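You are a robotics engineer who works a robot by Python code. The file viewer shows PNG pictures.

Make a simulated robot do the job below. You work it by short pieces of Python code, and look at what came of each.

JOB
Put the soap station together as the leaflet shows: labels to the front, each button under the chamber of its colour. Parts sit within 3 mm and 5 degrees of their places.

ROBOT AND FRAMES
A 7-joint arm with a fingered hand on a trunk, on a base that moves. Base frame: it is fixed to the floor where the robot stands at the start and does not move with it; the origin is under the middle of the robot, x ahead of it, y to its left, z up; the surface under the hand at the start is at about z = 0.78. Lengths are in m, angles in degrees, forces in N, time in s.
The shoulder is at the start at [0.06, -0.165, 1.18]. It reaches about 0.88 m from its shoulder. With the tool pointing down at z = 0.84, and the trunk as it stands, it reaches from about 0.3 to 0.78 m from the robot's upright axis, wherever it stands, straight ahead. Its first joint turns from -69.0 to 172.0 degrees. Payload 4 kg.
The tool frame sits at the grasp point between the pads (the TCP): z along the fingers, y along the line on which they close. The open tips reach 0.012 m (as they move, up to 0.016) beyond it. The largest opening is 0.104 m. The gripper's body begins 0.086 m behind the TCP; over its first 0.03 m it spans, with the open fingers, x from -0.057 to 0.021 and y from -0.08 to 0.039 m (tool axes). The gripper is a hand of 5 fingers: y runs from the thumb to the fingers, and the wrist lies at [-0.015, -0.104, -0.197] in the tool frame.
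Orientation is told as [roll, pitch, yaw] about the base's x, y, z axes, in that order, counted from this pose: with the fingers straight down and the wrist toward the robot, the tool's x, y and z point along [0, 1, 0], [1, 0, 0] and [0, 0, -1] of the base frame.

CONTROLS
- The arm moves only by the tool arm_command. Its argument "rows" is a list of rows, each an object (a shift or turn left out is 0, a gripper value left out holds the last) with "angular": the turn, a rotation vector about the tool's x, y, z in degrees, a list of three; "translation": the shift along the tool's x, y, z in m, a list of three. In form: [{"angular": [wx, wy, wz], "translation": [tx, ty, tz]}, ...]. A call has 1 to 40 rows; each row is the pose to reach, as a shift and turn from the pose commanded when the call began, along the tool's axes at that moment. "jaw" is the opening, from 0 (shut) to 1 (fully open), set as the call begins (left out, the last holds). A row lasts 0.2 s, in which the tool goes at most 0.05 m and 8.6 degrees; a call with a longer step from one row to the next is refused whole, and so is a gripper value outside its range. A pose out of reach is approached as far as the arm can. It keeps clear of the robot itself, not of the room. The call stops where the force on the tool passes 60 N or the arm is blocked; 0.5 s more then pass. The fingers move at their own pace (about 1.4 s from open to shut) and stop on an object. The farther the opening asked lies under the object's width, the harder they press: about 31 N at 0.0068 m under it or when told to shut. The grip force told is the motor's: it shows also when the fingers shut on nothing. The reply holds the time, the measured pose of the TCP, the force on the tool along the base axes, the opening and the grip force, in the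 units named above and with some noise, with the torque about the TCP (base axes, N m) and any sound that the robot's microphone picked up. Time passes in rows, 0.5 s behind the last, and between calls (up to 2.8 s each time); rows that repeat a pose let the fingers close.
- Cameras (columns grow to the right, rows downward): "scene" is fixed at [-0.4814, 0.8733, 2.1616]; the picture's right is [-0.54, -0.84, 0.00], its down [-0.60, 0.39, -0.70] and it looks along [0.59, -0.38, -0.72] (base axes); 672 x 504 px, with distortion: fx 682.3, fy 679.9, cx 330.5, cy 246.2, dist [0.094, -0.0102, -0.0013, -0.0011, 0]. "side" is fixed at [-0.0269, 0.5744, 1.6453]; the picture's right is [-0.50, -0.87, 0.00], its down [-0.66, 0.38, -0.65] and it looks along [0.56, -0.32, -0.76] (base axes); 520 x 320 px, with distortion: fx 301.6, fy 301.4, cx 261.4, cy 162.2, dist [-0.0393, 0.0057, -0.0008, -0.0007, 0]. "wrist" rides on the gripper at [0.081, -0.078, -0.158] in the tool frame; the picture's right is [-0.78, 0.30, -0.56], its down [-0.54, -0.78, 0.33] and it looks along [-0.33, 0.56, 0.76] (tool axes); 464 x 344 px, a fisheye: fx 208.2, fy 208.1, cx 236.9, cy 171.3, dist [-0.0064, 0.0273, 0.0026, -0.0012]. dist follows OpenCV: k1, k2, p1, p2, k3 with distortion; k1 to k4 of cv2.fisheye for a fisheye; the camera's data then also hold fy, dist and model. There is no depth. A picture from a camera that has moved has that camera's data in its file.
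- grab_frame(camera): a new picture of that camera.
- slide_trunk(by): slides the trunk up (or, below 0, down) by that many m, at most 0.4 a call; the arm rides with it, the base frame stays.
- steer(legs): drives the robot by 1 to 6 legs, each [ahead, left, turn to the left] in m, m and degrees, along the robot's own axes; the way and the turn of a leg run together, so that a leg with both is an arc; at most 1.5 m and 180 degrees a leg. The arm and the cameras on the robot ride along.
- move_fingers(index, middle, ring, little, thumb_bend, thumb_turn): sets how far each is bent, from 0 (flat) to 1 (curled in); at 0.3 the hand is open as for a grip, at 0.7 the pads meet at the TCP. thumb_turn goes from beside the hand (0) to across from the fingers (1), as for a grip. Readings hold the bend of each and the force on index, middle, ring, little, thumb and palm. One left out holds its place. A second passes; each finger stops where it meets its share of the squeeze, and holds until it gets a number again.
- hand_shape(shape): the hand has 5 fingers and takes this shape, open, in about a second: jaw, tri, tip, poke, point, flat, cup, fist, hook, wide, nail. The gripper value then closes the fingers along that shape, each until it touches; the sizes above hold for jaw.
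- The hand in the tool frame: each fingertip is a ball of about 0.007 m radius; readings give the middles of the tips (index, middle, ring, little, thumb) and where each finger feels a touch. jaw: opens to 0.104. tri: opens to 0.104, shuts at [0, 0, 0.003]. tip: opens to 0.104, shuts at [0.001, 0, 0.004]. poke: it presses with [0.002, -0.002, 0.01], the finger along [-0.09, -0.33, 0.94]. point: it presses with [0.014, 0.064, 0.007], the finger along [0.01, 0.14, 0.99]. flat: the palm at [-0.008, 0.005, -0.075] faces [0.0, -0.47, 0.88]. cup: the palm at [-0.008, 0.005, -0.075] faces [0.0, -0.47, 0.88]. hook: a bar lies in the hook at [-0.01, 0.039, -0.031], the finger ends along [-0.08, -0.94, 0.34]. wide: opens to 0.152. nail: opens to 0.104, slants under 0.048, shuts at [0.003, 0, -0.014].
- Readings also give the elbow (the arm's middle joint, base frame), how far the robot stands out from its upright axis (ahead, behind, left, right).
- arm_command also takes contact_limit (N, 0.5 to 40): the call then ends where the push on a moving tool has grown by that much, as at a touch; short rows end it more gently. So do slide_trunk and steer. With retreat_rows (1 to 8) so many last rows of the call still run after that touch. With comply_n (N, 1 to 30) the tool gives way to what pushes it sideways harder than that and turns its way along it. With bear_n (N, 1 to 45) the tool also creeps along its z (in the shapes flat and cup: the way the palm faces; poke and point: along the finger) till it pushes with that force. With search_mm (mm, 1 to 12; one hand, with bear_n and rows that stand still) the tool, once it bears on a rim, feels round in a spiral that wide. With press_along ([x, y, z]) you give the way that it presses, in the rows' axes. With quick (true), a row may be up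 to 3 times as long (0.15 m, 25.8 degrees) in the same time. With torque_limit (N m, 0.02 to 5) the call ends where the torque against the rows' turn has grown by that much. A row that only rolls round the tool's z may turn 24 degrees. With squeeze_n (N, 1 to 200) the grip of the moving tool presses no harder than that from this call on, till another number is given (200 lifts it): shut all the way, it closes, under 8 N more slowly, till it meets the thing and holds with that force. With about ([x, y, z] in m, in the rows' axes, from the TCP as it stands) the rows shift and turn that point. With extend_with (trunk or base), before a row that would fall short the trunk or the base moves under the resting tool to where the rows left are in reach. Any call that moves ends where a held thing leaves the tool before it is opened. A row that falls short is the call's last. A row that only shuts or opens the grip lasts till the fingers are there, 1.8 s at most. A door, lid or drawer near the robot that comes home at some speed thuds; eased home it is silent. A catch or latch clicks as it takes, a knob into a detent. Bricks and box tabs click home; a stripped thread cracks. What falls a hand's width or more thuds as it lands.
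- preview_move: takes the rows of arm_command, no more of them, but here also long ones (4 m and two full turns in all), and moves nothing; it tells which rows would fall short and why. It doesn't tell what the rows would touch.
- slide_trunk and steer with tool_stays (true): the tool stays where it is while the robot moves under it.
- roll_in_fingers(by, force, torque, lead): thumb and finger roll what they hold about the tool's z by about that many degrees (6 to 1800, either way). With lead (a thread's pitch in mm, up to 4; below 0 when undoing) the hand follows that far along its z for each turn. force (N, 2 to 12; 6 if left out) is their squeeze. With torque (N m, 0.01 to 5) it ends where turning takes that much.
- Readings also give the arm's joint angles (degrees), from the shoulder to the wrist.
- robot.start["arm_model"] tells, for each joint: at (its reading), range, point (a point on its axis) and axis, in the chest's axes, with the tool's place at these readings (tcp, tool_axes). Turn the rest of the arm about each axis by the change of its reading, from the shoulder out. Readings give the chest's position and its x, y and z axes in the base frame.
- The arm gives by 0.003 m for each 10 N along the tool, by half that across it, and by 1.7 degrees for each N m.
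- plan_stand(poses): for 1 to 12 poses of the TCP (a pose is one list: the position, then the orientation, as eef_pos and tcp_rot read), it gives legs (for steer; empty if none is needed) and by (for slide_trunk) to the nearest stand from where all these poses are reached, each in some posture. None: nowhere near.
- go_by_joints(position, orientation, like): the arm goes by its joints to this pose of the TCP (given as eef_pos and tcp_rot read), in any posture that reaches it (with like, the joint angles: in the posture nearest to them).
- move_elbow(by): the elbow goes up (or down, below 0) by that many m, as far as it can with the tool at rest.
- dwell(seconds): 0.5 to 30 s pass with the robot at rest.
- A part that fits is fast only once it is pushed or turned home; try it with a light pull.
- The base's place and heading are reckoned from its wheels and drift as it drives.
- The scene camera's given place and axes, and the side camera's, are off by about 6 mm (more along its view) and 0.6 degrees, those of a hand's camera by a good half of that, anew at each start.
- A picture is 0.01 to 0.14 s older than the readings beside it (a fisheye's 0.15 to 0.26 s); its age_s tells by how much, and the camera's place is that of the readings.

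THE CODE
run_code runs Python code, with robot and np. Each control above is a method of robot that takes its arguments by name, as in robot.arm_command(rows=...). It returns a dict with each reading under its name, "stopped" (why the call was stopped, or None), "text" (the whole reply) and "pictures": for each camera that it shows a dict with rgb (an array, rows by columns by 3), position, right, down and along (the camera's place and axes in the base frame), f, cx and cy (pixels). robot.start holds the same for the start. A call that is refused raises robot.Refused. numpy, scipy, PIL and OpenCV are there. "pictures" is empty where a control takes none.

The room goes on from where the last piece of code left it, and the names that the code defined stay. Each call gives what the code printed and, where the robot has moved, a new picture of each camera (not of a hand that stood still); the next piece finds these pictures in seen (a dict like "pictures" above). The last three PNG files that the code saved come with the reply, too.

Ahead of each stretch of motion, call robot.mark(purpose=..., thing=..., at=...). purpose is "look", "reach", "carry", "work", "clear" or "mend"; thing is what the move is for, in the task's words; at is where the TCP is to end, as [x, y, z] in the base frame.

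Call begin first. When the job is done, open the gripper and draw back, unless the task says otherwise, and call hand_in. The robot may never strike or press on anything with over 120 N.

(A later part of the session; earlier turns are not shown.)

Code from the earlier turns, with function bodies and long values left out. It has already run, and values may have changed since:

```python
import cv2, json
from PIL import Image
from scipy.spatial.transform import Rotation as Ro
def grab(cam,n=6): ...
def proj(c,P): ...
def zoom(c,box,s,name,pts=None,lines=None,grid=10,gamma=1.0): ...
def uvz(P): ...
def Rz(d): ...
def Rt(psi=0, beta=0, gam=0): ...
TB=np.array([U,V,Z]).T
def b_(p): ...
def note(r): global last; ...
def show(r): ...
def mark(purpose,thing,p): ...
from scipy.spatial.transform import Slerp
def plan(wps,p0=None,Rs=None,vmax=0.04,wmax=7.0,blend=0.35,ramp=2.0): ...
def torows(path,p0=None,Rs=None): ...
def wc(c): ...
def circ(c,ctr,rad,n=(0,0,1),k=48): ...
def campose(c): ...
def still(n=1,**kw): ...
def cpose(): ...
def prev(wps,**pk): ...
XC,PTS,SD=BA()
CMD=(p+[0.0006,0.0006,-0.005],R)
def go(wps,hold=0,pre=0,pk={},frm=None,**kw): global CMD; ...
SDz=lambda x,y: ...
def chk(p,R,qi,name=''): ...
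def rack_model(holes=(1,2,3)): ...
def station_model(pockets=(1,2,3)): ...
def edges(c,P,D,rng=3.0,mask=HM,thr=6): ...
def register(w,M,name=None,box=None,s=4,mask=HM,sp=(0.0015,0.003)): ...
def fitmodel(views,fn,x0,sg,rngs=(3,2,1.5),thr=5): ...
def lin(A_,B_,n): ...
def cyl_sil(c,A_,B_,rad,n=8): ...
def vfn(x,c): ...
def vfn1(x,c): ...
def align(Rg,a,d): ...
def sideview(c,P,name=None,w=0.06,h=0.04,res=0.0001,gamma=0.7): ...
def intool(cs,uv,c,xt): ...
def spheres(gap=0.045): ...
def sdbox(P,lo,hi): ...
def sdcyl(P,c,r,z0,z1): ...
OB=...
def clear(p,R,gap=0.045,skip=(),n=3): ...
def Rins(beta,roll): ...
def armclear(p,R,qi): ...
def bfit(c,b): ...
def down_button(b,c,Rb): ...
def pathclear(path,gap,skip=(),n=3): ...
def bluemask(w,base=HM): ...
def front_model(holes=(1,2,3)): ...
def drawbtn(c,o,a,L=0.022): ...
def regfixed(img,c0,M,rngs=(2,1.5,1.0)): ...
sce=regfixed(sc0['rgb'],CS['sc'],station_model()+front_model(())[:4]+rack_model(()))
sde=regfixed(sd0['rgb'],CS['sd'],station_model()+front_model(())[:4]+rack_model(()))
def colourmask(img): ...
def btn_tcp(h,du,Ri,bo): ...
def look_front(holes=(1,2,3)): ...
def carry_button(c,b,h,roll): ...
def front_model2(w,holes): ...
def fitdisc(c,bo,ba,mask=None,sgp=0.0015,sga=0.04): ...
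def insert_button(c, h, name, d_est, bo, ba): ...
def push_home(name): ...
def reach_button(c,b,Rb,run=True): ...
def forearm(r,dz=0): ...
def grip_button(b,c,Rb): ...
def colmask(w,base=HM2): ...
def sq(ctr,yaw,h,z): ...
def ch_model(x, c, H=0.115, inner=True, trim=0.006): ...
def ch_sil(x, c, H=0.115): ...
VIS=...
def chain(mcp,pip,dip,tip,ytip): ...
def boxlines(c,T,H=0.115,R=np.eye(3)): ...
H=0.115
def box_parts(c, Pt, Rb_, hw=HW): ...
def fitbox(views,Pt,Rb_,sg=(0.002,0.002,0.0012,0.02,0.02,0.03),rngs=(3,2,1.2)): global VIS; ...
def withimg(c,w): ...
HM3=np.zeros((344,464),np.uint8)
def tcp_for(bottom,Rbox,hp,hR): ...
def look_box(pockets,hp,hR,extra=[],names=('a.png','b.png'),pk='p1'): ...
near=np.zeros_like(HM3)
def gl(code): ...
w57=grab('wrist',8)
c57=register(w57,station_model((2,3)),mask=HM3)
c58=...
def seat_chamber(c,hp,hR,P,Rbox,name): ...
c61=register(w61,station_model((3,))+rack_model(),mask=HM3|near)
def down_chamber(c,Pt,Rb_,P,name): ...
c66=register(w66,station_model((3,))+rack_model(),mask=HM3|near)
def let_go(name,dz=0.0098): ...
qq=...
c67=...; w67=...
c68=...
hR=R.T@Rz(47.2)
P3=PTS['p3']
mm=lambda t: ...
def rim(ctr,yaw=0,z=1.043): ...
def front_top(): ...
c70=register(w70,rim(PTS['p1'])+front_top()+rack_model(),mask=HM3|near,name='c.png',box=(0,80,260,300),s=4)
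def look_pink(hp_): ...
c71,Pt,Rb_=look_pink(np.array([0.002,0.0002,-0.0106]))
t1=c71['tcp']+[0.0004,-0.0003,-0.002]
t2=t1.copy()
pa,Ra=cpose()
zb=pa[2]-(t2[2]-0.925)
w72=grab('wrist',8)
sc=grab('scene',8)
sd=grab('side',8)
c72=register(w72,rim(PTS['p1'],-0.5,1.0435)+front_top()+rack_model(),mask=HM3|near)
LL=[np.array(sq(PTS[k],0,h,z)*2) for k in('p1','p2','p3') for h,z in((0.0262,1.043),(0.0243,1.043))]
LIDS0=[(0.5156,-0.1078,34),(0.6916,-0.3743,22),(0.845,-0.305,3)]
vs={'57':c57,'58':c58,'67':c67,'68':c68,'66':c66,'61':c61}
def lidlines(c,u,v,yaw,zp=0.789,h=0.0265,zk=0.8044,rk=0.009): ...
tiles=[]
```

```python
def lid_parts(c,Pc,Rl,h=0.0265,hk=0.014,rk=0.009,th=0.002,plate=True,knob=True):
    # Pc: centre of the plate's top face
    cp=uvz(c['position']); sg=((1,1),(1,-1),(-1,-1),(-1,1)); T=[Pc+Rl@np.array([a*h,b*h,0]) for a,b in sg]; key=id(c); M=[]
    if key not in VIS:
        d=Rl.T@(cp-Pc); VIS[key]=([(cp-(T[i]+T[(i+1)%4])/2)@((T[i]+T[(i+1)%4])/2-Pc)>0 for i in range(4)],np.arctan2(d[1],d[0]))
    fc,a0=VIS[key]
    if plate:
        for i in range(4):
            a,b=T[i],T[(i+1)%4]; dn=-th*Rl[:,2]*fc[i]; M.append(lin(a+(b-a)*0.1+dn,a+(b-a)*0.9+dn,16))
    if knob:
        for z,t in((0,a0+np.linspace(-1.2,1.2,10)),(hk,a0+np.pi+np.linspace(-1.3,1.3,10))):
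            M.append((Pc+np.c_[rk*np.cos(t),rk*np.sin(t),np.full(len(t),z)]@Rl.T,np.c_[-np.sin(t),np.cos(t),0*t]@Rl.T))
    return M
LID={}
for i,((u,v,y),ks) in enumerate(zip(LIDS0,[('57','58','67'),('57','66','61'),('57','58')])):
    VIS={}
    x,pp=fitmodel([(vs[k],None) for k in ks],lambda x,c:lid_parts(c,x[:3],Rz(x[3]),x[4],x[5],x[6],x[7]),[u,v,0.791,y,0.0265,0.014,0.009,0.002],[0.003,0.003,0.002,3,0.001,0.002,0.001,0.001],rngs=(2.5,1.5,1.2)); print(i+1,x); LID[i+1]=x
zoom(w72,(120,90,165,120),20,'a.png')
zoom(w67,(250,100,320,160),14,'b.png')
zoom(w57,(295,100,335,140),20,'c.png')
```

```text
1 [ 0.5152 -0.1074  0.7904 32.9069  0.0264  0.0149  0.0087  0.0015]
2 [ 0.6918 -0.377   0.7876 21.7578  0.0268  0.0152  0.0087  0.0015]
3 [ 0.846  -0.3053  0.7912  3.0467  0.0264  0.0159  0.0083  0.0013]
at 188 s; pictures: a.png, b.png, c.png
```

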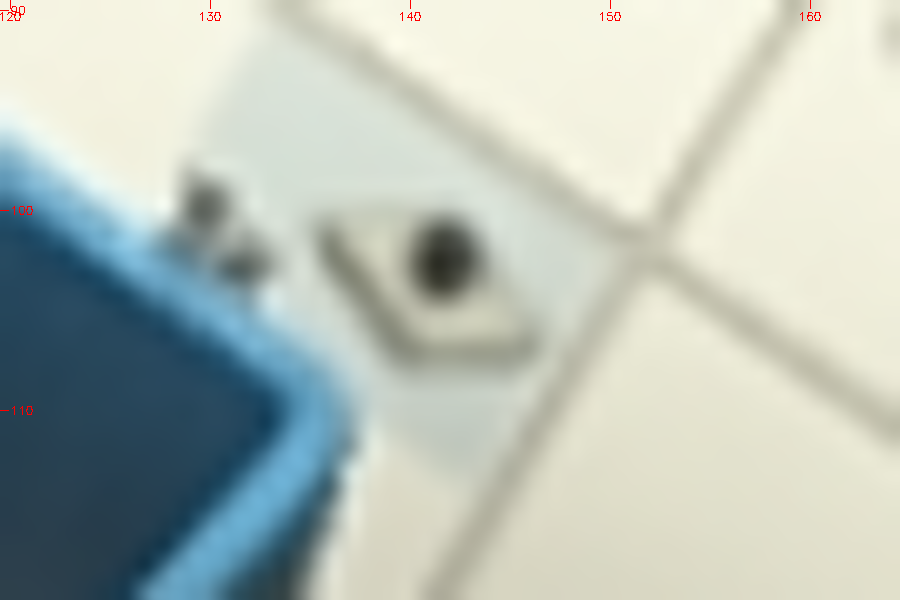

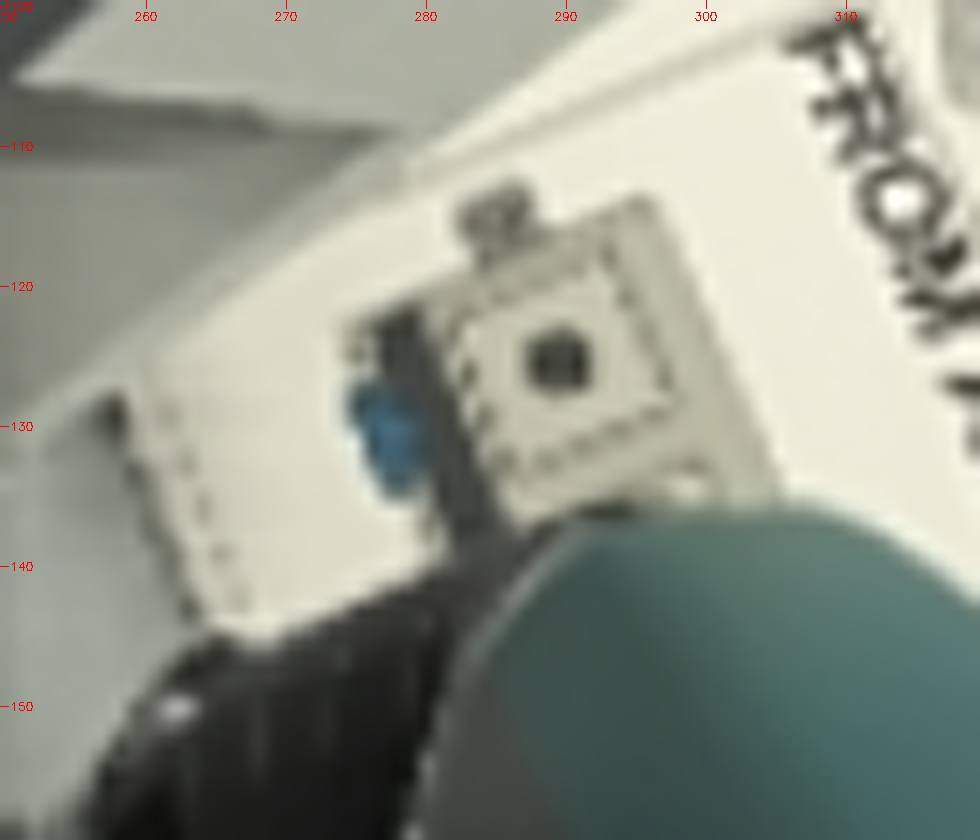

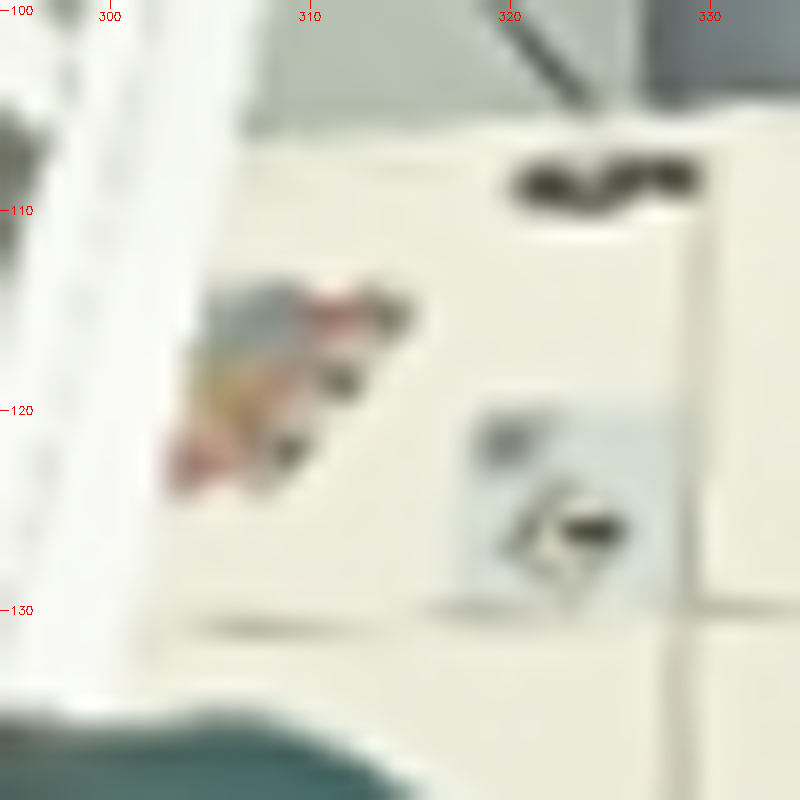

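```python
def sdbox(lo,hi):
    lo,hi=np.array(lo),np.array(hi)
    def f(P):
        d=np.maximum(lo-P,P-hi); return np.linalg.norm(np.maximum(d,0))+min(d.max(),0)
    return f
for k in ('bluech','pinkch','yelch','bB','bP','bY'): OB.pop(k,None)
OB['chambers']=sdbox((0.624,-0.107,0.94),(0.678,0.090,1.044))
def leaf(P):
    a=np.array([0.738,0.7808]); b=np.array([0.865,1.08]); q=np.array([P[0],P[2]]); t=np.clip((q-a)@(b-a)/((b-a)@(b-a)),0,1); d=np.linalg.norm(q-a-t*(b-a))
    n=np.array([-(b-a)[1],(b-a)[0]]); 
    if (q-a)@n<0 and P[2]<1.08: d=0
    return np.hypot(d,max(0,-0.24-P[1],P[1]-0.18))
OB['leaflet']=leaf
sph0=spheres
def spheres(gap=0.045):
    s=sph0(gap); h=gap/2+0.008
    s.update({'mtip':(-0.011,h,0.004,0.0075),'mdip':(-0.011,h+0.0075,-0.008,0.007),'mpip':(-0.011,0.052,-0.034,0.0095),'mmcp':(-0.008,0.036,-0.078,0.012)}); return s
for psi in (0,15,33,50,65,80,95,110):
    print(psi,[(float(a),b,c) for a,b,c in clear([0.5152,-0.1074,0.804],Rt(psi),0.04,skip=('table',))],[(float(a),b,c) for a,b,c in clear([0.5152,-0.1074,0.86],Rt(psi),0.04,skip=('table',),n=1)],[(float(a),b,c) for a,b,c in clear([0.846,-0.305,0.804],Rt(psi),0.04,skip=('table',),n=2)])
qq=np.array(last['joint angles'])
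for psi in (0,22,40): chk([0.6918,-0.376,0.804],Rt(psi),qq,'lid2 %d'%psi)
for psi in (-15,3,20,40): chk([0.846,-0.305,0.804],Rt(psi),qq,'lid3 %d'%psi)
for psi in (33,60): chk([0.5152,-0.1074,0.804],Rt(psi),qq,'lid1 %d'%psi)
print(last['text'])
for psi in (-15,3,20):
    prev([(np.array([0.65,-0.083,1.1]),Rt(0)),(np.array([0.78,-0.31,1.0]),Rt(psi)),(np.array([0.846,-0.305,0.87]),Rt(psi)),(np.array([0.846,-0.305,0.804]),Rt(psi))])
```

```text
Traceback (most recent call last):
  File "code105", line 20, in <module>
    print(psi,[(float(a),b,c) for a,b,c in clear([0.5152,-0.1074,0.804],Rt(psi),0.04,skip=('table',))],[(float(a),b,c) for a,b,c in clear([0.5152,-0.1074,0.86],Rt(psi),0.04,skip=('table',),n=1)],[(float(a),b,c) for a,b,c in clear([0.846,-0.305,0.804],Rt(psi),0.04,skip=('table',),n=2)])
                                           ~~~~~^^^^^^^^^^^^^^^^^^^^^^^^^^^^^^^^^^^^^^^^^^^^^^^^^^^^^
  File "code47", line 20, in clear
    if o not in skip: out.append((round((f(P)-s[3])*1000,1),k,o))
                                         ~^^^
  File "code47", line 12, in <lambda>
    OB={'high':lambda P:sdbox(P,(0.5615,0.176,0.78),(0.621,0.376,0.8348)),'bluech':lambda P:sdbox(P,(0.501,-0.027,0.78),(0.5555,0.029,0.896)),
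                        ~~~~~^^^^^^^^^^^^^^^^^^^^^^^^^^^^^^^^^^^^^^^^^^^^
TypeError: sdbox() takes 2 positional arguments but 3 were given
at 188 s; pictures: none, as the robot has not moved
```

```python
def sdbox(P,lo,hi):
    d=np.maximum(np.array(lo)-P,P-np.array(hi)); return np.linalg.norm(np.maximum(d,0))+min(d.max(),0)
OB['chambers']=lambda P:sdbox(P,(0.624,-0.107,0.94),(0.678,0.090,1.044))
fm=lambda L:[(float(a),b,c) for a,b,c in L]
for psi in (0,15,33,50,65,80,95,110):
    print(psi,fm(clear([0.5152,-0.1074,0.804],Rt(psi),0.04,skip=('table',),n=2)),fm(clear([0.5152,-0.1074,0.86],Rt(psi),0.04,skip=('table',),n=1)),fm(clear([0.5152,-0.1074,0.92],Rt(psi),0.04,skip=('table',),n=1)),fm(clear([0.846,-0.305,0.804],Rt(psi),0.04,skip=('table',),n=2)))
qq=np.array(last['joint angles'])
for psi in (0,22,40): chk([0.6918,-0.376,0.804],Rt(psi),qq,'lid2 %d'%psi)
for psi in (-15,3,20,40): chk([0.846,-0.305,0.804],Rt(psi),qq,'lid3 %d'%psi)
for psi in (33,60): chk([0.5152,-0.1074,0.804],Rt(psi),qq,'lid1 %d'%psi)
print(last['text'])
for psi in (-15,3,20):
    prev([(np.array([0.65,-0.083,1.1]),Rt(0)),(np.array([0.78,-0.31,1.0]),Rt(psi)),(np.array([0.846,-0.305,0.87]),Rt(psi)),(np.array([0.846,-0.305,0.804]),Rt(psi))])
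```

```text
0 [(25.9, 'imcp', 'btn3'), (27.2, 'mmcp', 'btn3')] [(15.7, 'ipip', 'btn3')] [(27.9, 'ipip', 'btn3')] [(34.2, 'cam', 'leaflet'), (41.0, 'imcp', 'leaflet')]
15 [(23.1, 'mmcp', 'btn3'), (29.9, 'imcp', 'btn3')] [(8.3, 'mpip', 'btn3')] [(22.9, 'mpip', 'btn3')] [(32.6, 'imcp', 'leaflet'), (40.7, 'ipip', 'leaflet')]
33 [(24.4, 'mmcp', 'btn3'), (36.9, 'lmcp', 'btn3')] [(10.5, 'mpip', 'btn3')] [(24.2, 'mpip', 'btn3')] [(24.4, 'imcp', 'leaflet'), (28.1, 'ipip', 'leaflet')]
50 [(22.9, 'lmcp', 'btn3'), (28.6, 'lmcp', 'station')] [(18.2, 'mpip', 'btn3')] [(29.3, 'mpip', 'btn3')] [(18.7, 'ipip', 'leaflet'), (19.2, 'imcp', 'leaflet')]
65 [(13.2, 'lmcp', 'btn3'), (25.7, 'lmcp', 'station')] [(15.3, 'lmcp', 'btn3')] [(35.3, 'rpip', 'btn3')] [(13.0, 'mpip', 'leaflet'), (13.1, 'ipip', 'leaflet')]
80 [(10.6, 'lmcp', 'btn3'), (26.5, 'lmcp', 'station')] [(12.9, 'lmcp', 'btn3')] [(33.9, 'lpip', 'btn3')] [(6.2, 'mpip', 'leaflet'), (10.5, 'ipip', 'leaflet')]
95 [(14.5, 'lmcp', 'btn3'), (30.5, 'lmcp', 'station')] [(16.5, 'lmcp', 'btn3')] [(35.2, 'lpip', 'btn3')] [(2.7, 'mpip', 'leaflet'), (11.0, 'ipip', 'leaflet')]
110 [(21.5, 'lmcp', 'btn3'), (28.9, 'flange', 'station')] [(23.1, 'lmcp', 'btn3')] [(39.0, 'lpip', 'btn3')] [(2.9, 'mpip', 'leaflet'), (14.6, 'ipip', 'leaflet')]
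lid2 0     [ 42.  56. -44.  64.  67. -46.  -1.] err 0.0000 margin 62 elbow [ 0.271 -0.369  1.05 ] wrist [ 0.587 -0.391  1.001] cam [ 0.613 -0.294  0.962]
lid2 22    [ 44.  50. -35.  52.  83. -55. -42.] err 0.0000 margin 50 elbow [ 0.292 -0.351  1.04 ] wrist [ 0.601 -0.429  1.001] cam [ 0.589 -0.33   0.962]
lid2 40    [ 52.  44. -32.  35.  87. -68. -70.] err 0.0000 margin 33 elbow [ 0.332 -0.325  1.049] wrist [ 0.621 -0.455  1.001] cam [ 0.579 -0.364  0.962]
lid3 -15   [ 71.  17. -59.   2.  65. -37.  -2.] err 0.0178 margin 0 elbow [ 0.44  -0.181  1.097] wrist [ 0.727 -0.284  0.997] cam [ 0.791 -0.206  0.962]
lid3 3     [ 71.  19. -51.   2.  76. -41. -34.] err 0.0328 margin 0 elbow [ 0.437 -0.194  1.098] wrist [ 0.719 -0.307  0.996] cam [ 0.764 -0.228  0.962]
lid3 20    [ 71.  21. -44.   2.  81. -49. -57.] err 0.0540 margin 0 elbow [ 0.434 -0.203  1.1  ] wrist [ 0.714 -0.323  0.999] cam [ 0.745 -0.255  0.962]
lid3 40    [ 66.  27. -43.  16.  84. -62. -69.] err 0.0832 margin 14 elbow [ 0.414 -0.237  1.081] wrist [ 0.711 -0.335  1.008] cam [ 0.734 -0.293  0.962]
lid1 33    [ 27.  65. -53. 118.  48. -46.  20.] err 0.0000 margin 26 elbow [ 0.209 -0.397  1.056] wrist [ 0.436 -0.177  1.001] cam [ 0.405 -0.082  0.962]
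lid1 60    [ 31.  63. -52. 109.  79. -48. -28.] err 0.0000 margin 35 elbow [ 0.221 -0.392  1.055] wrist [ 0.476 -0.205  1.001] cam [ 0.405 -0.134  0.962]
time_s: 188.1
eef_pos: [0.6283, 0.1929, 1.0316]
tcp_rot: [-0.4, -0.8, 24.3]
ft_force: [-2.2, -0.6, 18.9]
ft_torque: [0.0, 0.03, 0.01]
finger_gap: 0.0455
grip_force: 19.9
shape: tip
bend: [0.52, 1.0, 1.0, 1.0, 0.55, 1.0]
finger forces: [19.1, 0.1, 0.0, 0.0, 21.1, 0.0]
fingertips: [[0.0012, 0.0299, 0.0042], [-0.0088, -0.0016, -0.0586], [-0.025, -0.0045, -0.065], [-0.0364, -0.0062, -0.07], [0.0005, -0.0332, 0.0024]]
touch: [[0.0011, 0.0263, 0.0042], -, -, -, [0.0012, -0.0279, 0.0026]]
joint angles: [62.4, 43.4, -47.1, 108.3, 46.9, -92.7, 46.1]
elbow: [0.4594, -0.1381, 1.0862]
joints allow a turn about the tool's z of: [150.0, -200.0]
trunk travel left (down, up): [-0.686, 0.224]
robot x, y, heading: [0.032, 0.0897, 24.4]
stands out: [0.636, 0.24, 0.24, 0.47]
chest position: [0.0328, 0.0917, 1.192]
chest axes: [[0.9107, 0.4131, 0.0002], [-0.4131, 0.9107, 0.002], [0.0007, -0.0019, 1.0]]
would fall short: row 15, 16, 17 (row 15: the arm is stretched; short by 0.005 m and 0.0 degrees; the last pose is in reach with the trunk moved by -0.05 m; with extend_with the robot looks for a place from which the rows are in reach)
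fingertips at the last pose, as now bent (base frame): [[0.924, 0.074, 0.787], [0.894, 0.059, 0.851], [0.894, 0.043, 0.857], [0.895, 0.031, 0.862], [0.862, 0.064, 0.789]]
would fall short: row 14, 15, 16, 17 (row 14: the arm is stretched; short by 0.005 m and 0.0 degrees; the last pose is in reach with the trunk moved by -0.15 m; with extend_with the robot looks for a place from which the rows are in reach)
fingertips at the last pose, as now bent (base frame): [[0.921, 0.083, 0.787], [0.897, 0.059, 0.851], [0.902, 0.044, 0.857], [0.907, 0.033, 0.862], [0.865, 0.054, 0.789]]
would fall short: row 13, 14, 15, 16, 17 (row 13: the arm is stretched; short by 0.006 m and 0.0 degrees; no clear posture reaches the last pose from here; it does with the base 0.1 m ahead and 0.0 to the left and the trunk moved by -0.15; with extend_with the robot looks for a place from which the rows are in reach)
fingertips at the last pose, as now bent (base frame): [[0.915, 0.09, 0.787], [0.9, 0.061, 0.85], [0.909, 0.047, 0.857], [0.917, 0.038, 0.862], [0.87, 0.046, 0.789]]
at 188 s; pictures: scene, wrist, side
```

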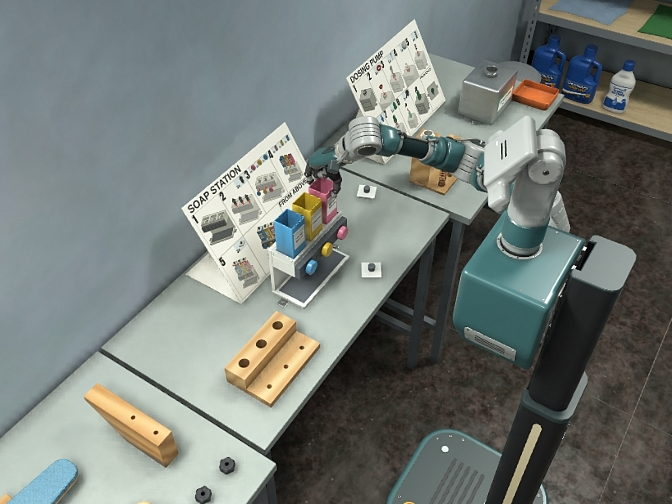

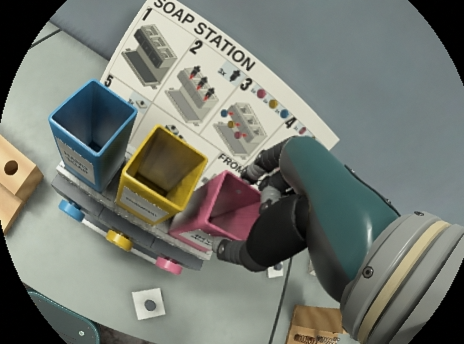

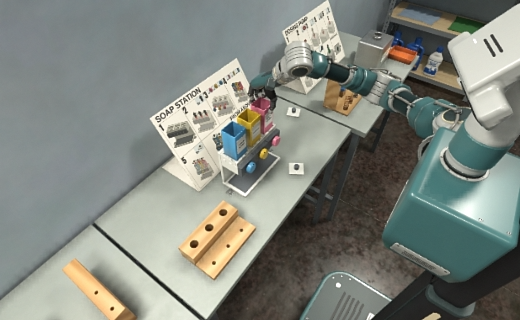

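```python
pa,Ra=CMD; pa=pa+[0,0,0.009]
g1=np.array([0.5152,-0.1074,0.804]); R1=Rt(48)
WA=[(pa+[0,0,0.02],Ra,0.015),(pa+[-0.006,0,0.052],Ra,0.03),(np.array([0.56,-0.10,1.085]),Rt(15))]
WB=[(np.array([0.50,-0.112,0.99]),Rt(38)),(np.array([0.503,-0.111,0.88]),R1),(g1+[0,0,0.028],R1,0.02)]
pA=plan(WA,pa,Ra); pB=plan(WB,*pA[-1]); print(len(pA),len(pB))
print(pathclear(pB[:4],0.10,skip=('table',)),pathclear(pB[3:],0.04,skip=('table',)))
txt=robot.preview_move(rows=torows(pA+pB+[(g1,R1)],*CMD))['text'].split('\n')[0]; print(txt)
if 'every row' in txt:
    let_go('pink chamber',0.009)
    r=go(WA,frm=CMD,pre=2,jaw=0.66)
    mark('reach','lid',g1)
    r=note(robot.hand_shape(shape='tri')); show(r); print(r['fingertips'])
    r=go(WB,hold=1,jaw=0.36); print(r['fingertips'])
    w73=grab('wrist',8); sc=grab('scene',10); sd=grab('side',10)
    zoom(w73,(120,100,320,300),5,'a.png',gamma=0.8,lines=lidlines(wc(w73),*LID[1][[0,1,3]],zp=0.7904))
    Image.fromarray(np.hstack([zoom(sc,(270,165,350,265),7,None,gamma=0.8,lines=[proj(sce,x@TB.T) for x in LL[::2]]),zoom(sd,(215,92,285,162),10,None,gamma=0.8,lines=[proj(sde,x@TB.T) for x in LL[::2]])])).save('b.png')
```

```text
7 11
[(17.7, 'mtip', 'chambers', 1), (24.1, 'mtip', 'chambers', 0), (28.7, 'mdip', 'chambers', 2)] [(22.7, 'mpip', 'btn3', 5), (23.6, 'lmcp', 'btn3', 7), (24.7, 'lmcp', 'btn3', 6)]
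every row is in reach
t 188.6 uvz [ 0.652  -0.0831  1.0324] rot [-0.3, -0.3, 24.4] F [-0.8 -0.2  6.5] T [0.05, -0.08, -0.03] gap 0.0455 grip 20.4 stop None
  q [62.7, 43.3, -47.0, 108.4, 47.2, -93.3, 46.0] ff [19.2, 0.0, 0.0, 0.0, 19.7, 0.0] bend [0.52, 1.0, 1.0, 1.0, 0.55, 1.0]
   touch: [[0.0014, 0.0259, 0.0032], -, -, -, [0.0006, -0.0283, 0.0037]] | joints allow a turn about the tool's z of: [150.0, -190.0]
   cam pose [ 0.6521 -0.0831  1.032 ] err mm [0.8 0.2 0.8] rot err [ 0.13 -0.17 -0.02]
t 192.3 uvz [ 0.557  -0.1001  1.0817] rot [0.2, 0.1, 39.3] F [ 0.7 -0.6 -0.5] T [0.02, 0.01, -0.06] gap 0.0681 grip 0.1 stop None
  q [60.6, 54.9, -36.1, 124.0, 65.7, -95.1, 37.9] ff [0.1, 0.0, 0.1, 0.0, 0.0, 0.0] bend [0.43, 0.93, 0.95, 0.96, 0.43, 1.0]
   joints allow a turn about the tool's z of: [150.0, -200.0]
   cam pose [ 0.5578 -0.1     1.0812] err mm [-2.2  0.  -3.8] rot err [ 0.2   0.15 -0.05]
t 193.2 uvz [ 0.5571 -0.1006  1.0819] rot [0.2, 0.2, 39.3] F [ 0.1 -0.3  0.1] T [0.01, 0.02, 0.0] gap 0.0975 grip 0.0 stop None
  q [60.6, 54.9, -36.1, 124.0, 65.8, -95.2, 37.9] ff [0.0, 0.0, 0.1, 0.0, 0.1, 0.0] bend [0.3, 0.33, 0.95, 0.96, 0.33, 0.98]
[[0.0076, 0.0584, 0.0039], [-0.0081, 0.0545, 0.0042], [-0.0256, -0.0064, -0.0549], [-0.0368, -0.0079, -0.0615], [-0.0003, -0.0588, 0.0028]]
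t 195.9 uvz [ 0.5183 -0.1111  0.8326] rot [-0.1, 0.1, 72.5] F [-0.7  0.1 -0.1] T [0.02, 0.02, 0.02] gap 0.0374 grip 0.2 stop None
  q [25.1, 64.3, -42.7, 116.7, 67.1, -51.1, -8.0] ff [0.0, 0.0, 0.1, 0.0, 0.0, 0.1] bend [0.56, 0.56, 0.95, 0.96, 0.55, 1.0]
   joints allow a turn about the tool's z of: [100.0, -180.0]
   cam pose [ 0.5181 -0.1087  0.8345] err mm [ 2.9 -1.3  2.5] rot err [-0.14  0.    0.16]
[[0.0096, 0.0264, 0.0041], [-0.0091, 0.0253, 0.0043], [-0.0256, -0.0064, -0.0549], [-0.037, -0.0076, -0.0618], [0.0002, -0.0265, 0.0028]]
at 196 s; pictures: scene, wrist, side, a.png, b.png
```

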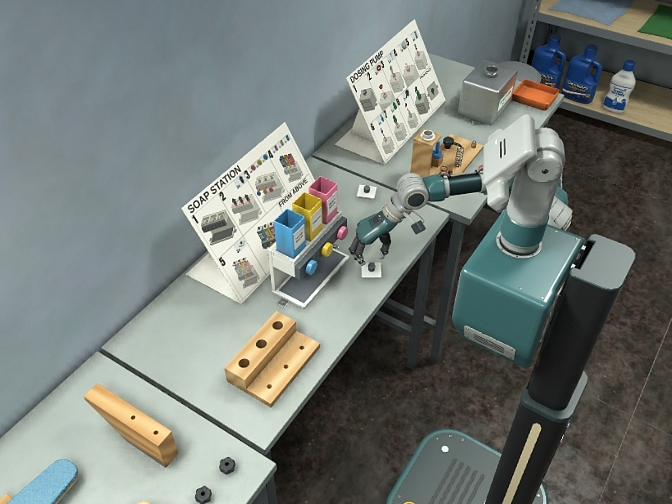

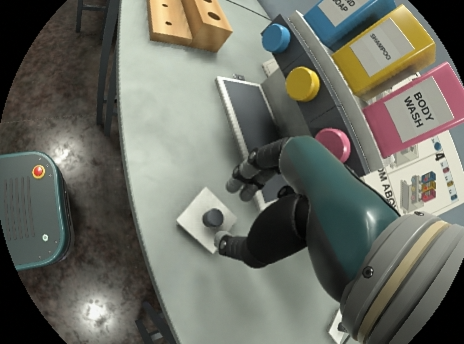

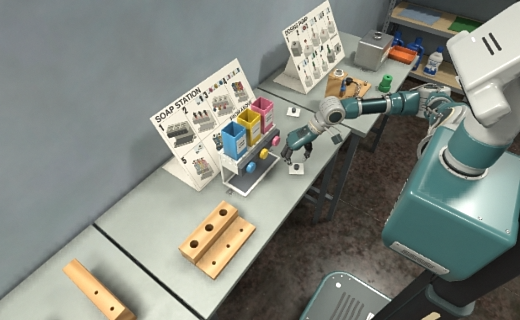

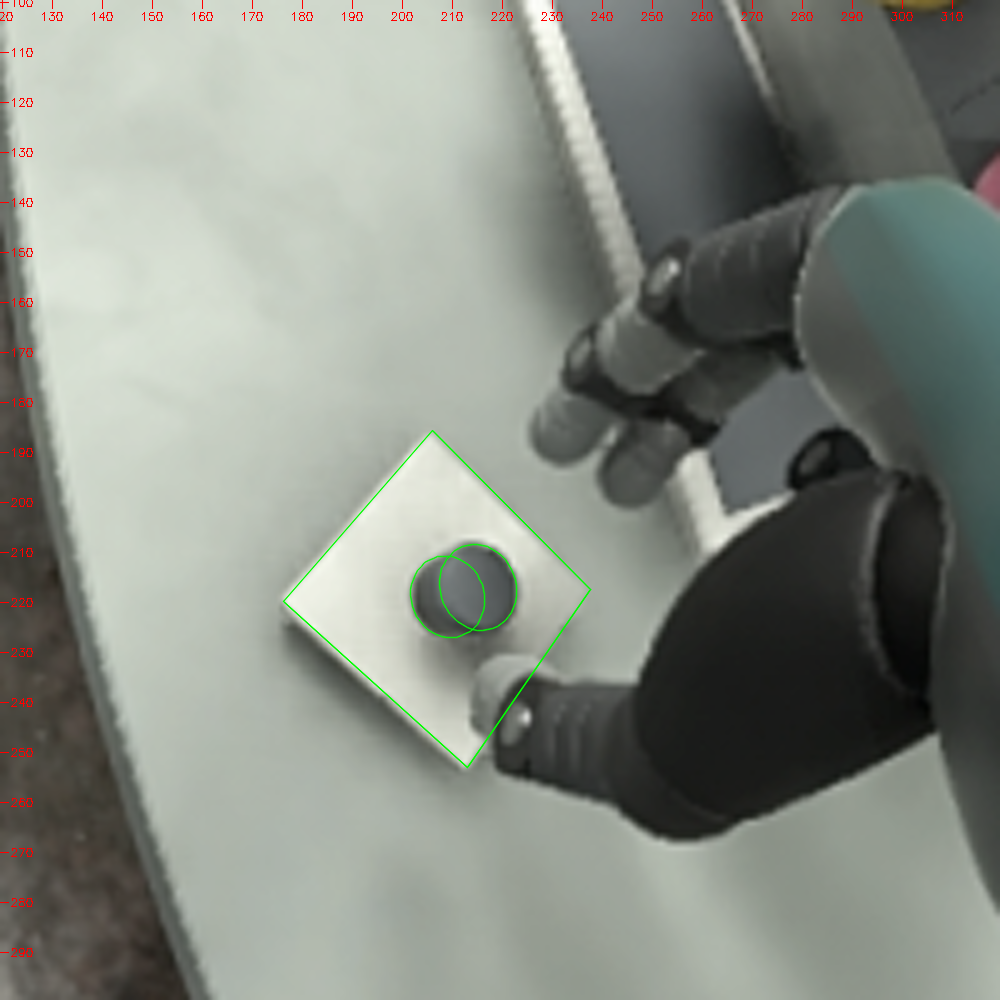

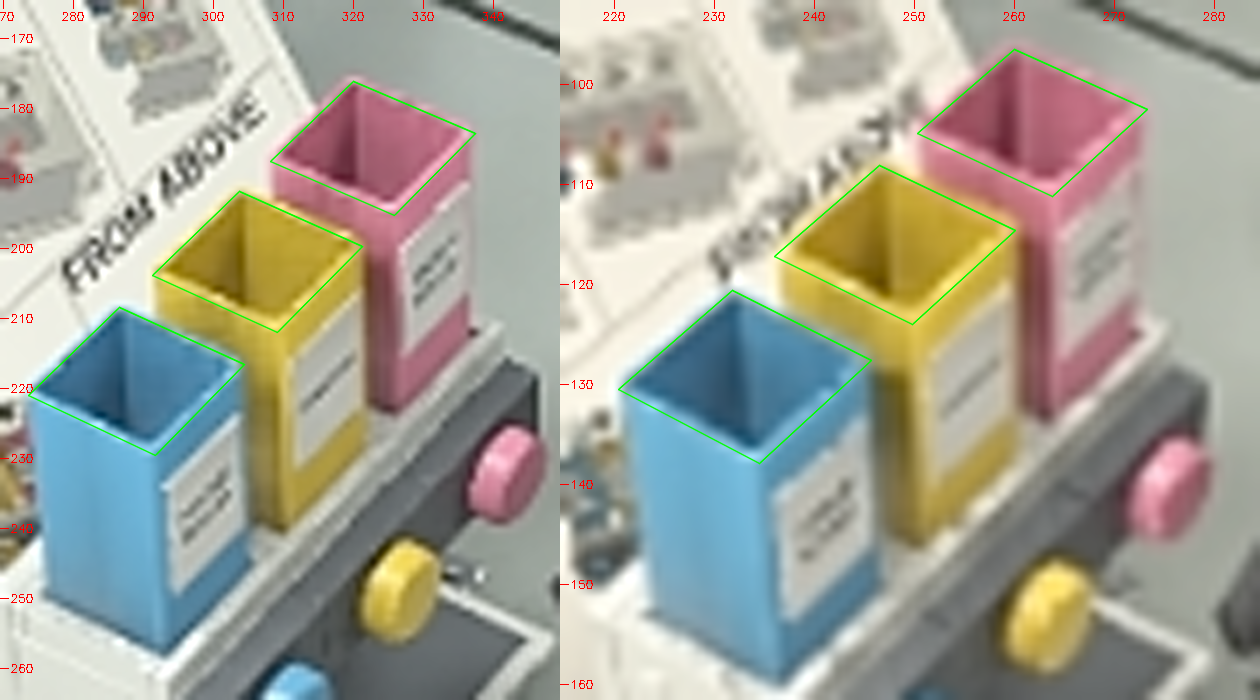

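```python
HM4=HM3.copy(); cv2.fillPoly(HM4,[np.array([(222,180),(232,160),(255,140),(275,195),(245,205),(226,196)]),np.array([(210,228),(235,226),(240,262),(212,258)])],1)
c73=register(w73,rack_model()+front_model2(w73,()),mask=HM4,name='b.png',box=(120,0,400,200),s=4)
def fit_lid(c,P0,yaw,sz=0.002,mask=HM4,knob=True,tilt=0.001,R0_=None,rngs=(2.5,1.5,1.2),name='a.png',others=[]):
    global VIS; VIS={}
    Rl=Rz(yaw) if R0_ is None else R0_
    f=lambda x:(np.array(P0)+x[:3],Ro.from_rotvec(x[3:6]).as_matrix()@Rl)
    x,pp=fitmodel([(c,mask)]+others,lambda x,c_:lid_parts(c_,*f(x),h=0.0264,hk=0.015,rk=0.0087,th=0.0015,knob=knob),np.zeros(6),[0.003,0.003,sz,tilt,tilt,0.06],rngs=rngs); P,R=f(x)
    print('lid',P,'rot',Ro.from_matrix(R).as_euler('xyz',degrees=True).round(2),'n',len(pp[0]))
    if name: zoom(c,(160,160,280,270),8,name,pts=pp[0],gamma=1.2)
    return P,R
Pl,Rl=fit_lid(c73,[0.5152,-0.1074,0.7904],33); print(Pl-c73['tcp'])
cr=wc(w73); cr['tcp'],cr['R']=campose(w73); Pl_,Rl_=fit_lid(cr,[0.5152,-0.1074,0.7904],33,name=None); print(Pl_-cr['tcp'])
```

```text
reg n 349 med 0.27 tcp [ 0.5172 -0.1087  0.8348] vs read [-1.  -0.   0.3] rot [-0.14 -0.13  0.18]
lid [ 0.5138 -0.1075  0.7905] rot [ 0.    0.01 32.95] n 71
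[-0.0034  0.0013 -0.0443]
lid [ 0.5147 -0.1075  0.7905] rot [ 0.    0.01 33.17] n 71
[-0.0034  0.0012 -0.044 ]
at 196 s; pictures: b.png, a.png
```

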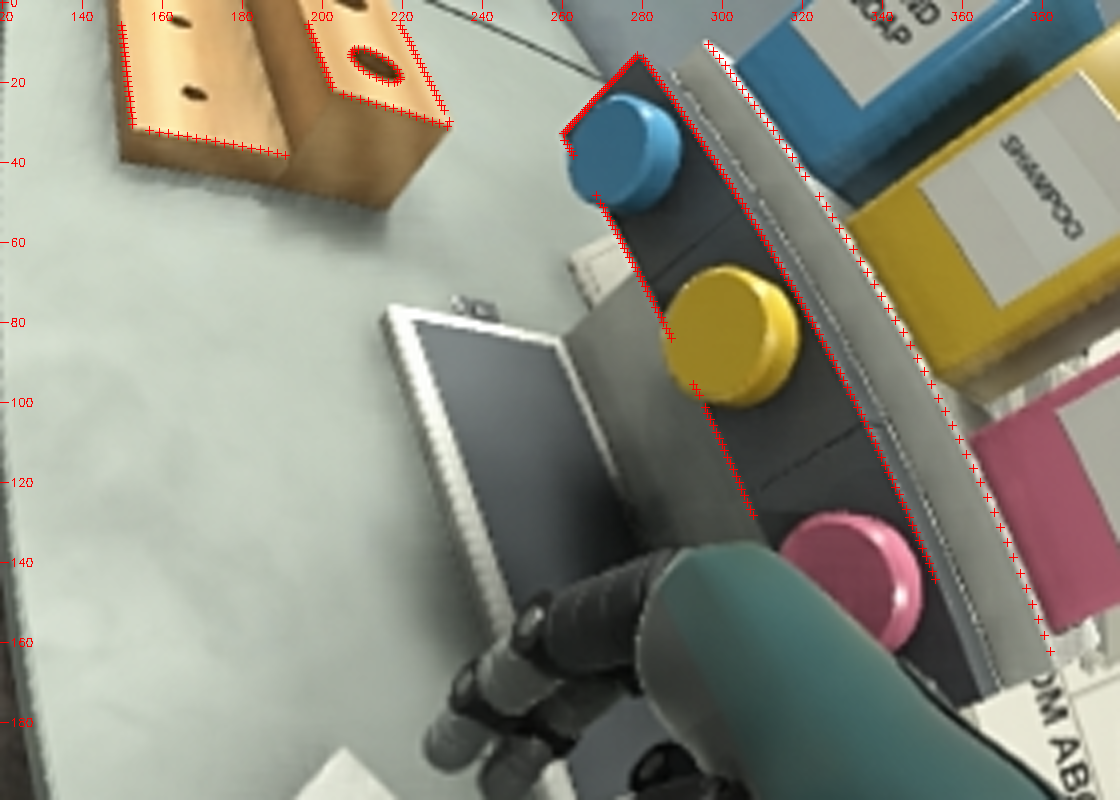

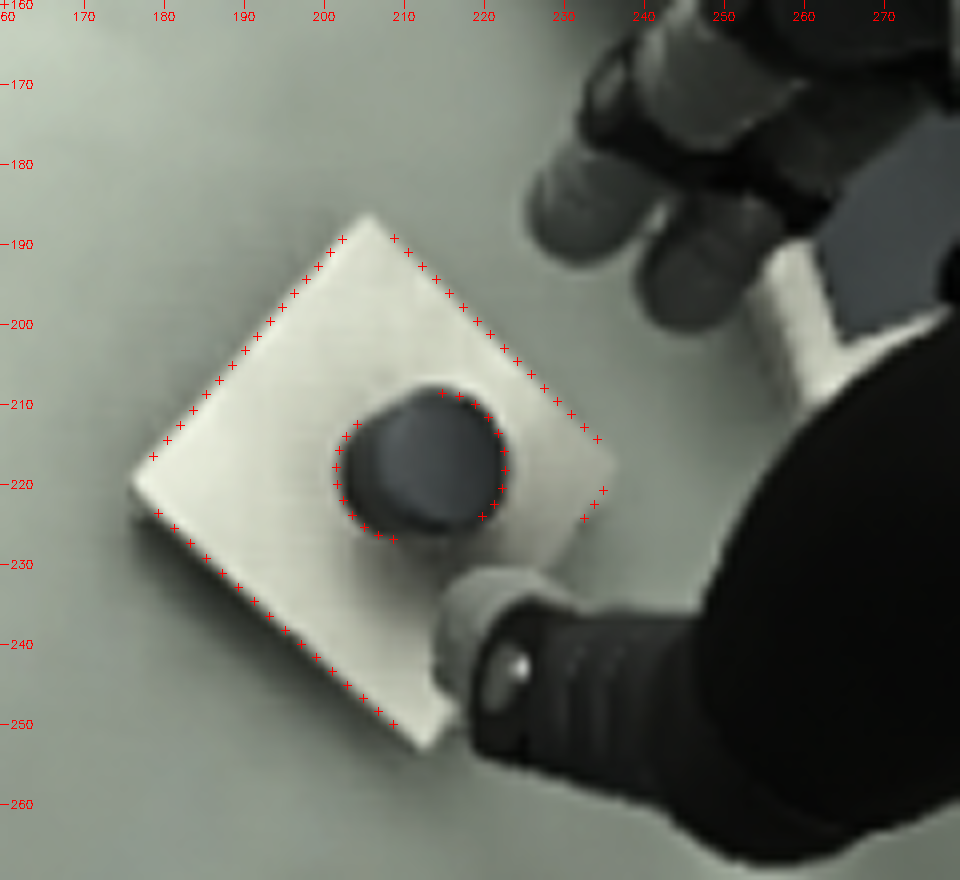

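```python
KN=np.array([0.0002,0.001,0.0137])   # centre of the plate's top in the tool frame
def handcam(w):
    c=wc(w); c['tcp'],c['R']=campose(w); return c
def grip_lid(c,Pl,yaw,Rg,sqz=10):
    g=Pl-Rg@KN; mark('reach','lid',g)
    r=go([(g+[0,0,0.014],Rg,0.012),(g,Rg,0.007)],frm=(c['tcp'],c['R']),pk=dict(ramp=1.5))
    w=grab('wrist',8); c=handcam(w)
    P,R=fit_lid(c,c['tcp']+c['R']@KN,yaw,sz=0.001); e=c['R'].T@(P-c['tcp'])-KN; print('knob err (tool)',e,'ff',r['finger forces'])
    if np.abs(e[:2]).max()<0.002 and -0.002<e[2]<0.0015 and max(r['finger forces'])<2:
        r=still(1,jaw=0,squeeze_n=sqz); print(r['fingertips'])
        w=grab('wrist',8); c=handcam(w); P,R=fit_lid(c,P,yaw,sz=0.001,knob=False,tilt=0.015,name='b.png',mask=HM5); print('in hand',c['R'].T@(P-c['tcp']))
    return r,w,c,P,R
HM5=HM3.copy(); cv2.fillPoly(HM5,[np.array([(216,196),(228,170),(255,140),(275,195),(262,250),(232,262),(212,250),(210,225)])],1)
r,w74,c74,Pl,Rl=grip_lid(c73,Pl,33,Rt(48))
```

```text
t 197.2 uvz [ 0.5158 -0.1081  0.8034] rot [-0.1, -0.4, 72.6] F [ 1.  -0.5  0. ] T [0.01, 0.0, -0.03] gap 0.0375 grip 0.0 stop None
  q [22.2, 62.8, -44.1, 114.3, 64.5, -47.2, -9.3] ff [0.0, 0.0, 0.1, 0.0, 0.0, 0.0] bend [0.56, 0.56, 0.95, 0.96, 0.55, 1.0]
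   joints allow a turn about the tool's z of: [140.0, -180.0]
   cam pose [ 0.5156 -0.1061  0.8021] err mm [ 2.3  2.2 -2. ] rot err [ 0.14 -0.32  0.17]
lid [ 0.5145 -0.1059  0.7883] rot [ 0.01  0.01 32.98] n 46
knob err (tool) [ 0.0008 -0.0016  0.0001] ff [0.0, 0.0, 0.1, 0.0, 0.0, 0.0]
t 198.7 uvz [ 0.5159 -0.1082  0.8036] rot [-0.1, -0.4, 72.5] F [ 0.7 -0.7  0.5] T [-0.01, 0.02, 0.01] gap 0.0112 grip 6.8 stop None
  q [22.2, 62.8, -44.1, 114.3, 64.5, -47.2, -9.3] ff [2.3, 3.3, 0.1, 0.0, 5.3, 0.1] bend [0.67, 0.66, 0.96, 0.97, 0.64, 1.0]
   mean force: [-0.06, -0.03, 0.05] | touch: [[0.0059, 0.0046, 0.0036], [-0.0065, 0.0072, 0.0038], -, -, [0.0001, -0.0107, 0.0022]] | joints allow a turn about the tool's z of: [140.0, -180.0]
[[0.009, 0.0097, 0.0042], [-0.0085, 0.0121, 0.0042], [-0.0249, -0.0065, -0.0572], [-0.0362, -0.0085, -0.0626], [-0.0004, -0.0157, 0.0035]]
lid [ 0.5147 -0.1074  0.7883] rot [ 0.1   0.04 33.13] n 23
in hand [-0.0001 -0.0016  0.0139]
at 199 s; pictures: scene, wrist, side, a.png, b.png
```

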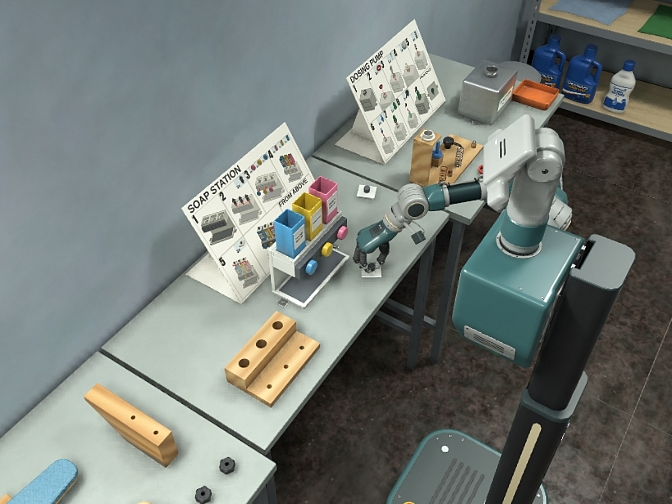

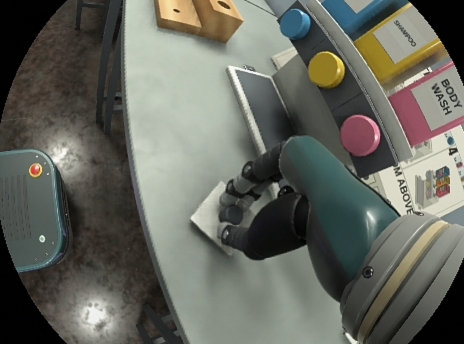

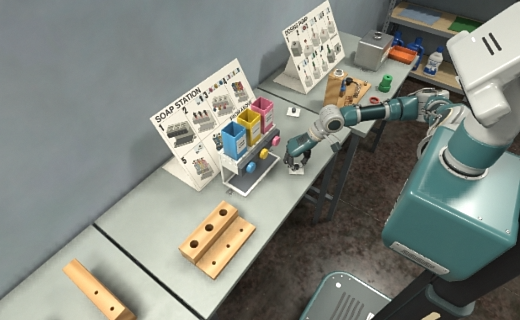

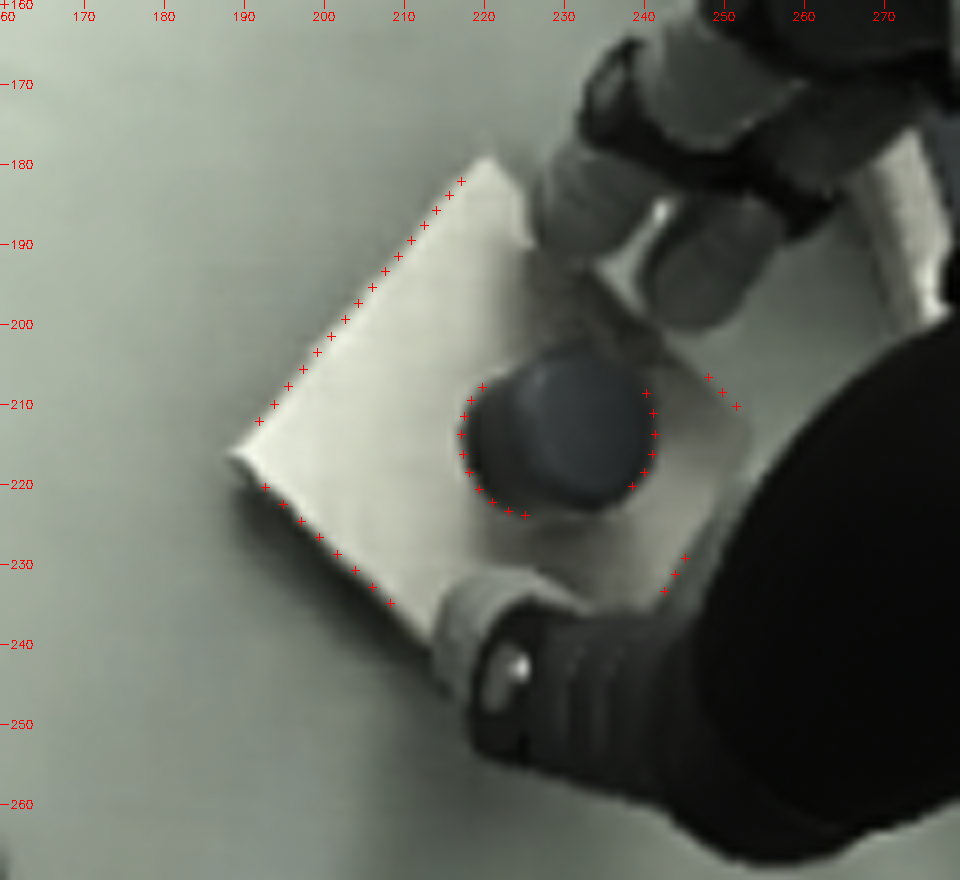

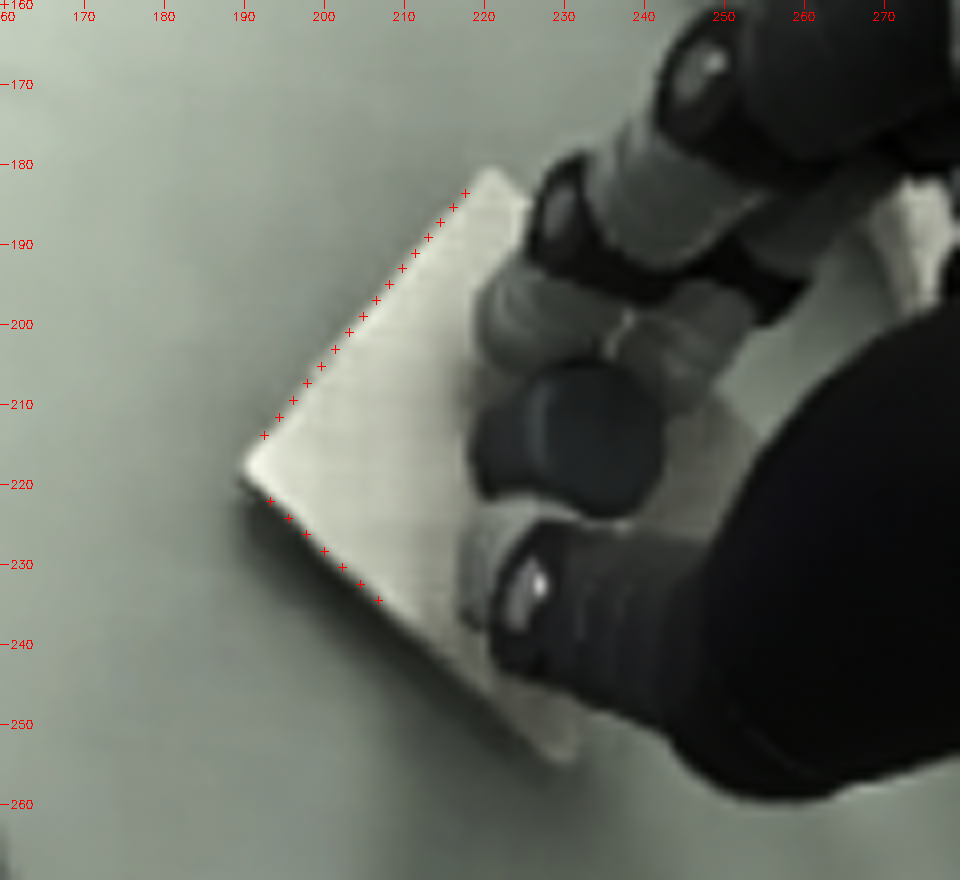

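```python
p,R=c74['tcp'],c74['R']; lp=R.T@(Pl-p); lR=R.T@Rz(33.1); p=np.array([0.5155,-0.1075,0.8038])
RIM={1:(0.6512,0.0634,-0.5),2:(0.6506,-0.0096,-0.15),3:(0.6507,-0.0805,-0.1)}
def lid_tcp(k,z,lp,lR):
    Rg=Rz(RIM[k][2])@lR.T; return np.array([RIM[k][0],RIM[k][1],z])-Rg@lp,Rg
tg,Rg=lid_tcp(1,1.061,lp,lR); mid=Slerp([0,1],Ro.from_matrix([R,Rg])); mm=lambda t: mid(t).as_matrix()
WP=[(p+[-0.001,0,0.02],R,0.015),(np.array([0.50,-0.105,0.90]),R,0.035),(np.array([0.515,-0.07,1.03]),mm(0.3)),(np.array([0.57,0.0,1.105]),mm(0.7)),(tg+[-0.004,-0.002,0.026],Rg,0.035),(tg,Rg,0.012)]
path=plan(WP,p,R); print(len(path),pathclear(path,0.012,skip=('table',)))
print([ (round(float(min(f(a+b@lp+b@lR@np.array([sx,sy,-0.009])) for f in OB.values() for sx in(-.027,.027) for sy in (-.027,.027)))*1000)) for a,b in path])
txt=robot.preview_move(rows=torows(path,p,R))['text'].split('\n')[0]; print(txt)
if 'every row' in txt:
    mark('carry','lid',tg-[0,0,0.014])
    r=go(WP,frm=(p,R),hold=1); print(r['fingertips'])
    w75=grab('wrist',10); sc=grab('scene',10); sd=grab('side',10)
    c75=register(w75,front_top()+rack_model(),mask=HM5,name='c.png',box=(0,80,300,330),s=4)
    Pl,Rl=fit_lid(c75,c75['tcp']+c75['R']@lp,0,sz=0.0007,knob=False,tilt=0.015,R0_=c75['R']@lR,mask=HM5,name=None); print('in hand',c75['R'].T@(Pl-c75['tcp']))
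    zoom(w75,(160,160,280,270),9,'a.png',lines=[proj(c75,np.array(sq(RIM[1],RIM[1][2],0.0262,1.0437)*2)@TB.T),proj(c75,np.array(sq(Pl,np.degrees(np.arctan2(Rl[1,0],Rl[0,0])),0.0264,Pl[2])*2)@TB.T)])
    Image.fromarray(np.hstack([zoom(sc,(266,190,316,245),12,None),zoom(sd,(212,106,256,150),15,None)])).save('b.png')
```

```text
17 [(19.5, 'itip', 'chambers', 16), (22.4, 'itip', 'chambers', 15), (24.2, 'lmcp', 'btn3', 0)]
[4, 15, 43, 59, 48, 43, 58, 72, 57, 42, 41, 37, 35, 31, 20, 11, 8]
every row is in reach
t 202.9 uvz [0.653  0.0637 1.0742] rot [-0.3, -0.5, 38.9] F [ 0.4  1.1 -0.9] T [-0.01, 0.04, -0.01] gap 0.011 grip 10.4 stop None
  q [72.0, 25.1, -52.5, 102.3, 48.4, -96.6, 43.6] ff [4.0, 5.5, 0.0, 0.0, 9.3, 0.0] bend [0.68, 0.67, 1.0, 1.0, 0.64, 1.0]
   touch: [[0.0056, 0.0053, 0.0034], [-0.0073, 0.0074, 0.0024], -, -, [-0.0008, -0.0104, 0.0027]] | joints allow a turn about the tool's z of: [150.0, -140.0]
   cam pose [0.6519 0.0642 1.0742] err mm [-0.8  0.2 -0.8] rot err [-0.11 -0.   -0.01]
[[0.0091, 0.0087, 0.0049], [-0.0093, 0.0108, 0.0033], [-0.0262, -0.0043, -0.0657], [-0.0365, -0.0048, -0.0714], [0.0003, -0.0148, 0.0032]]
reg n 324 med 0.10 tcp [0.6528 0.0635 1.0736] vs read [ 0.9 -0.7 -0.6] rot [ 0.   -0.    0.06]
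lid [0.6528 0.0632 1.0596] rot [-0.02 -0.   -3.34] n 23
in hand [-0.0002 -0.0002  0.0139]
at 203 s; pictures: scene, wrist, side, c.png, a.png, b.png
```

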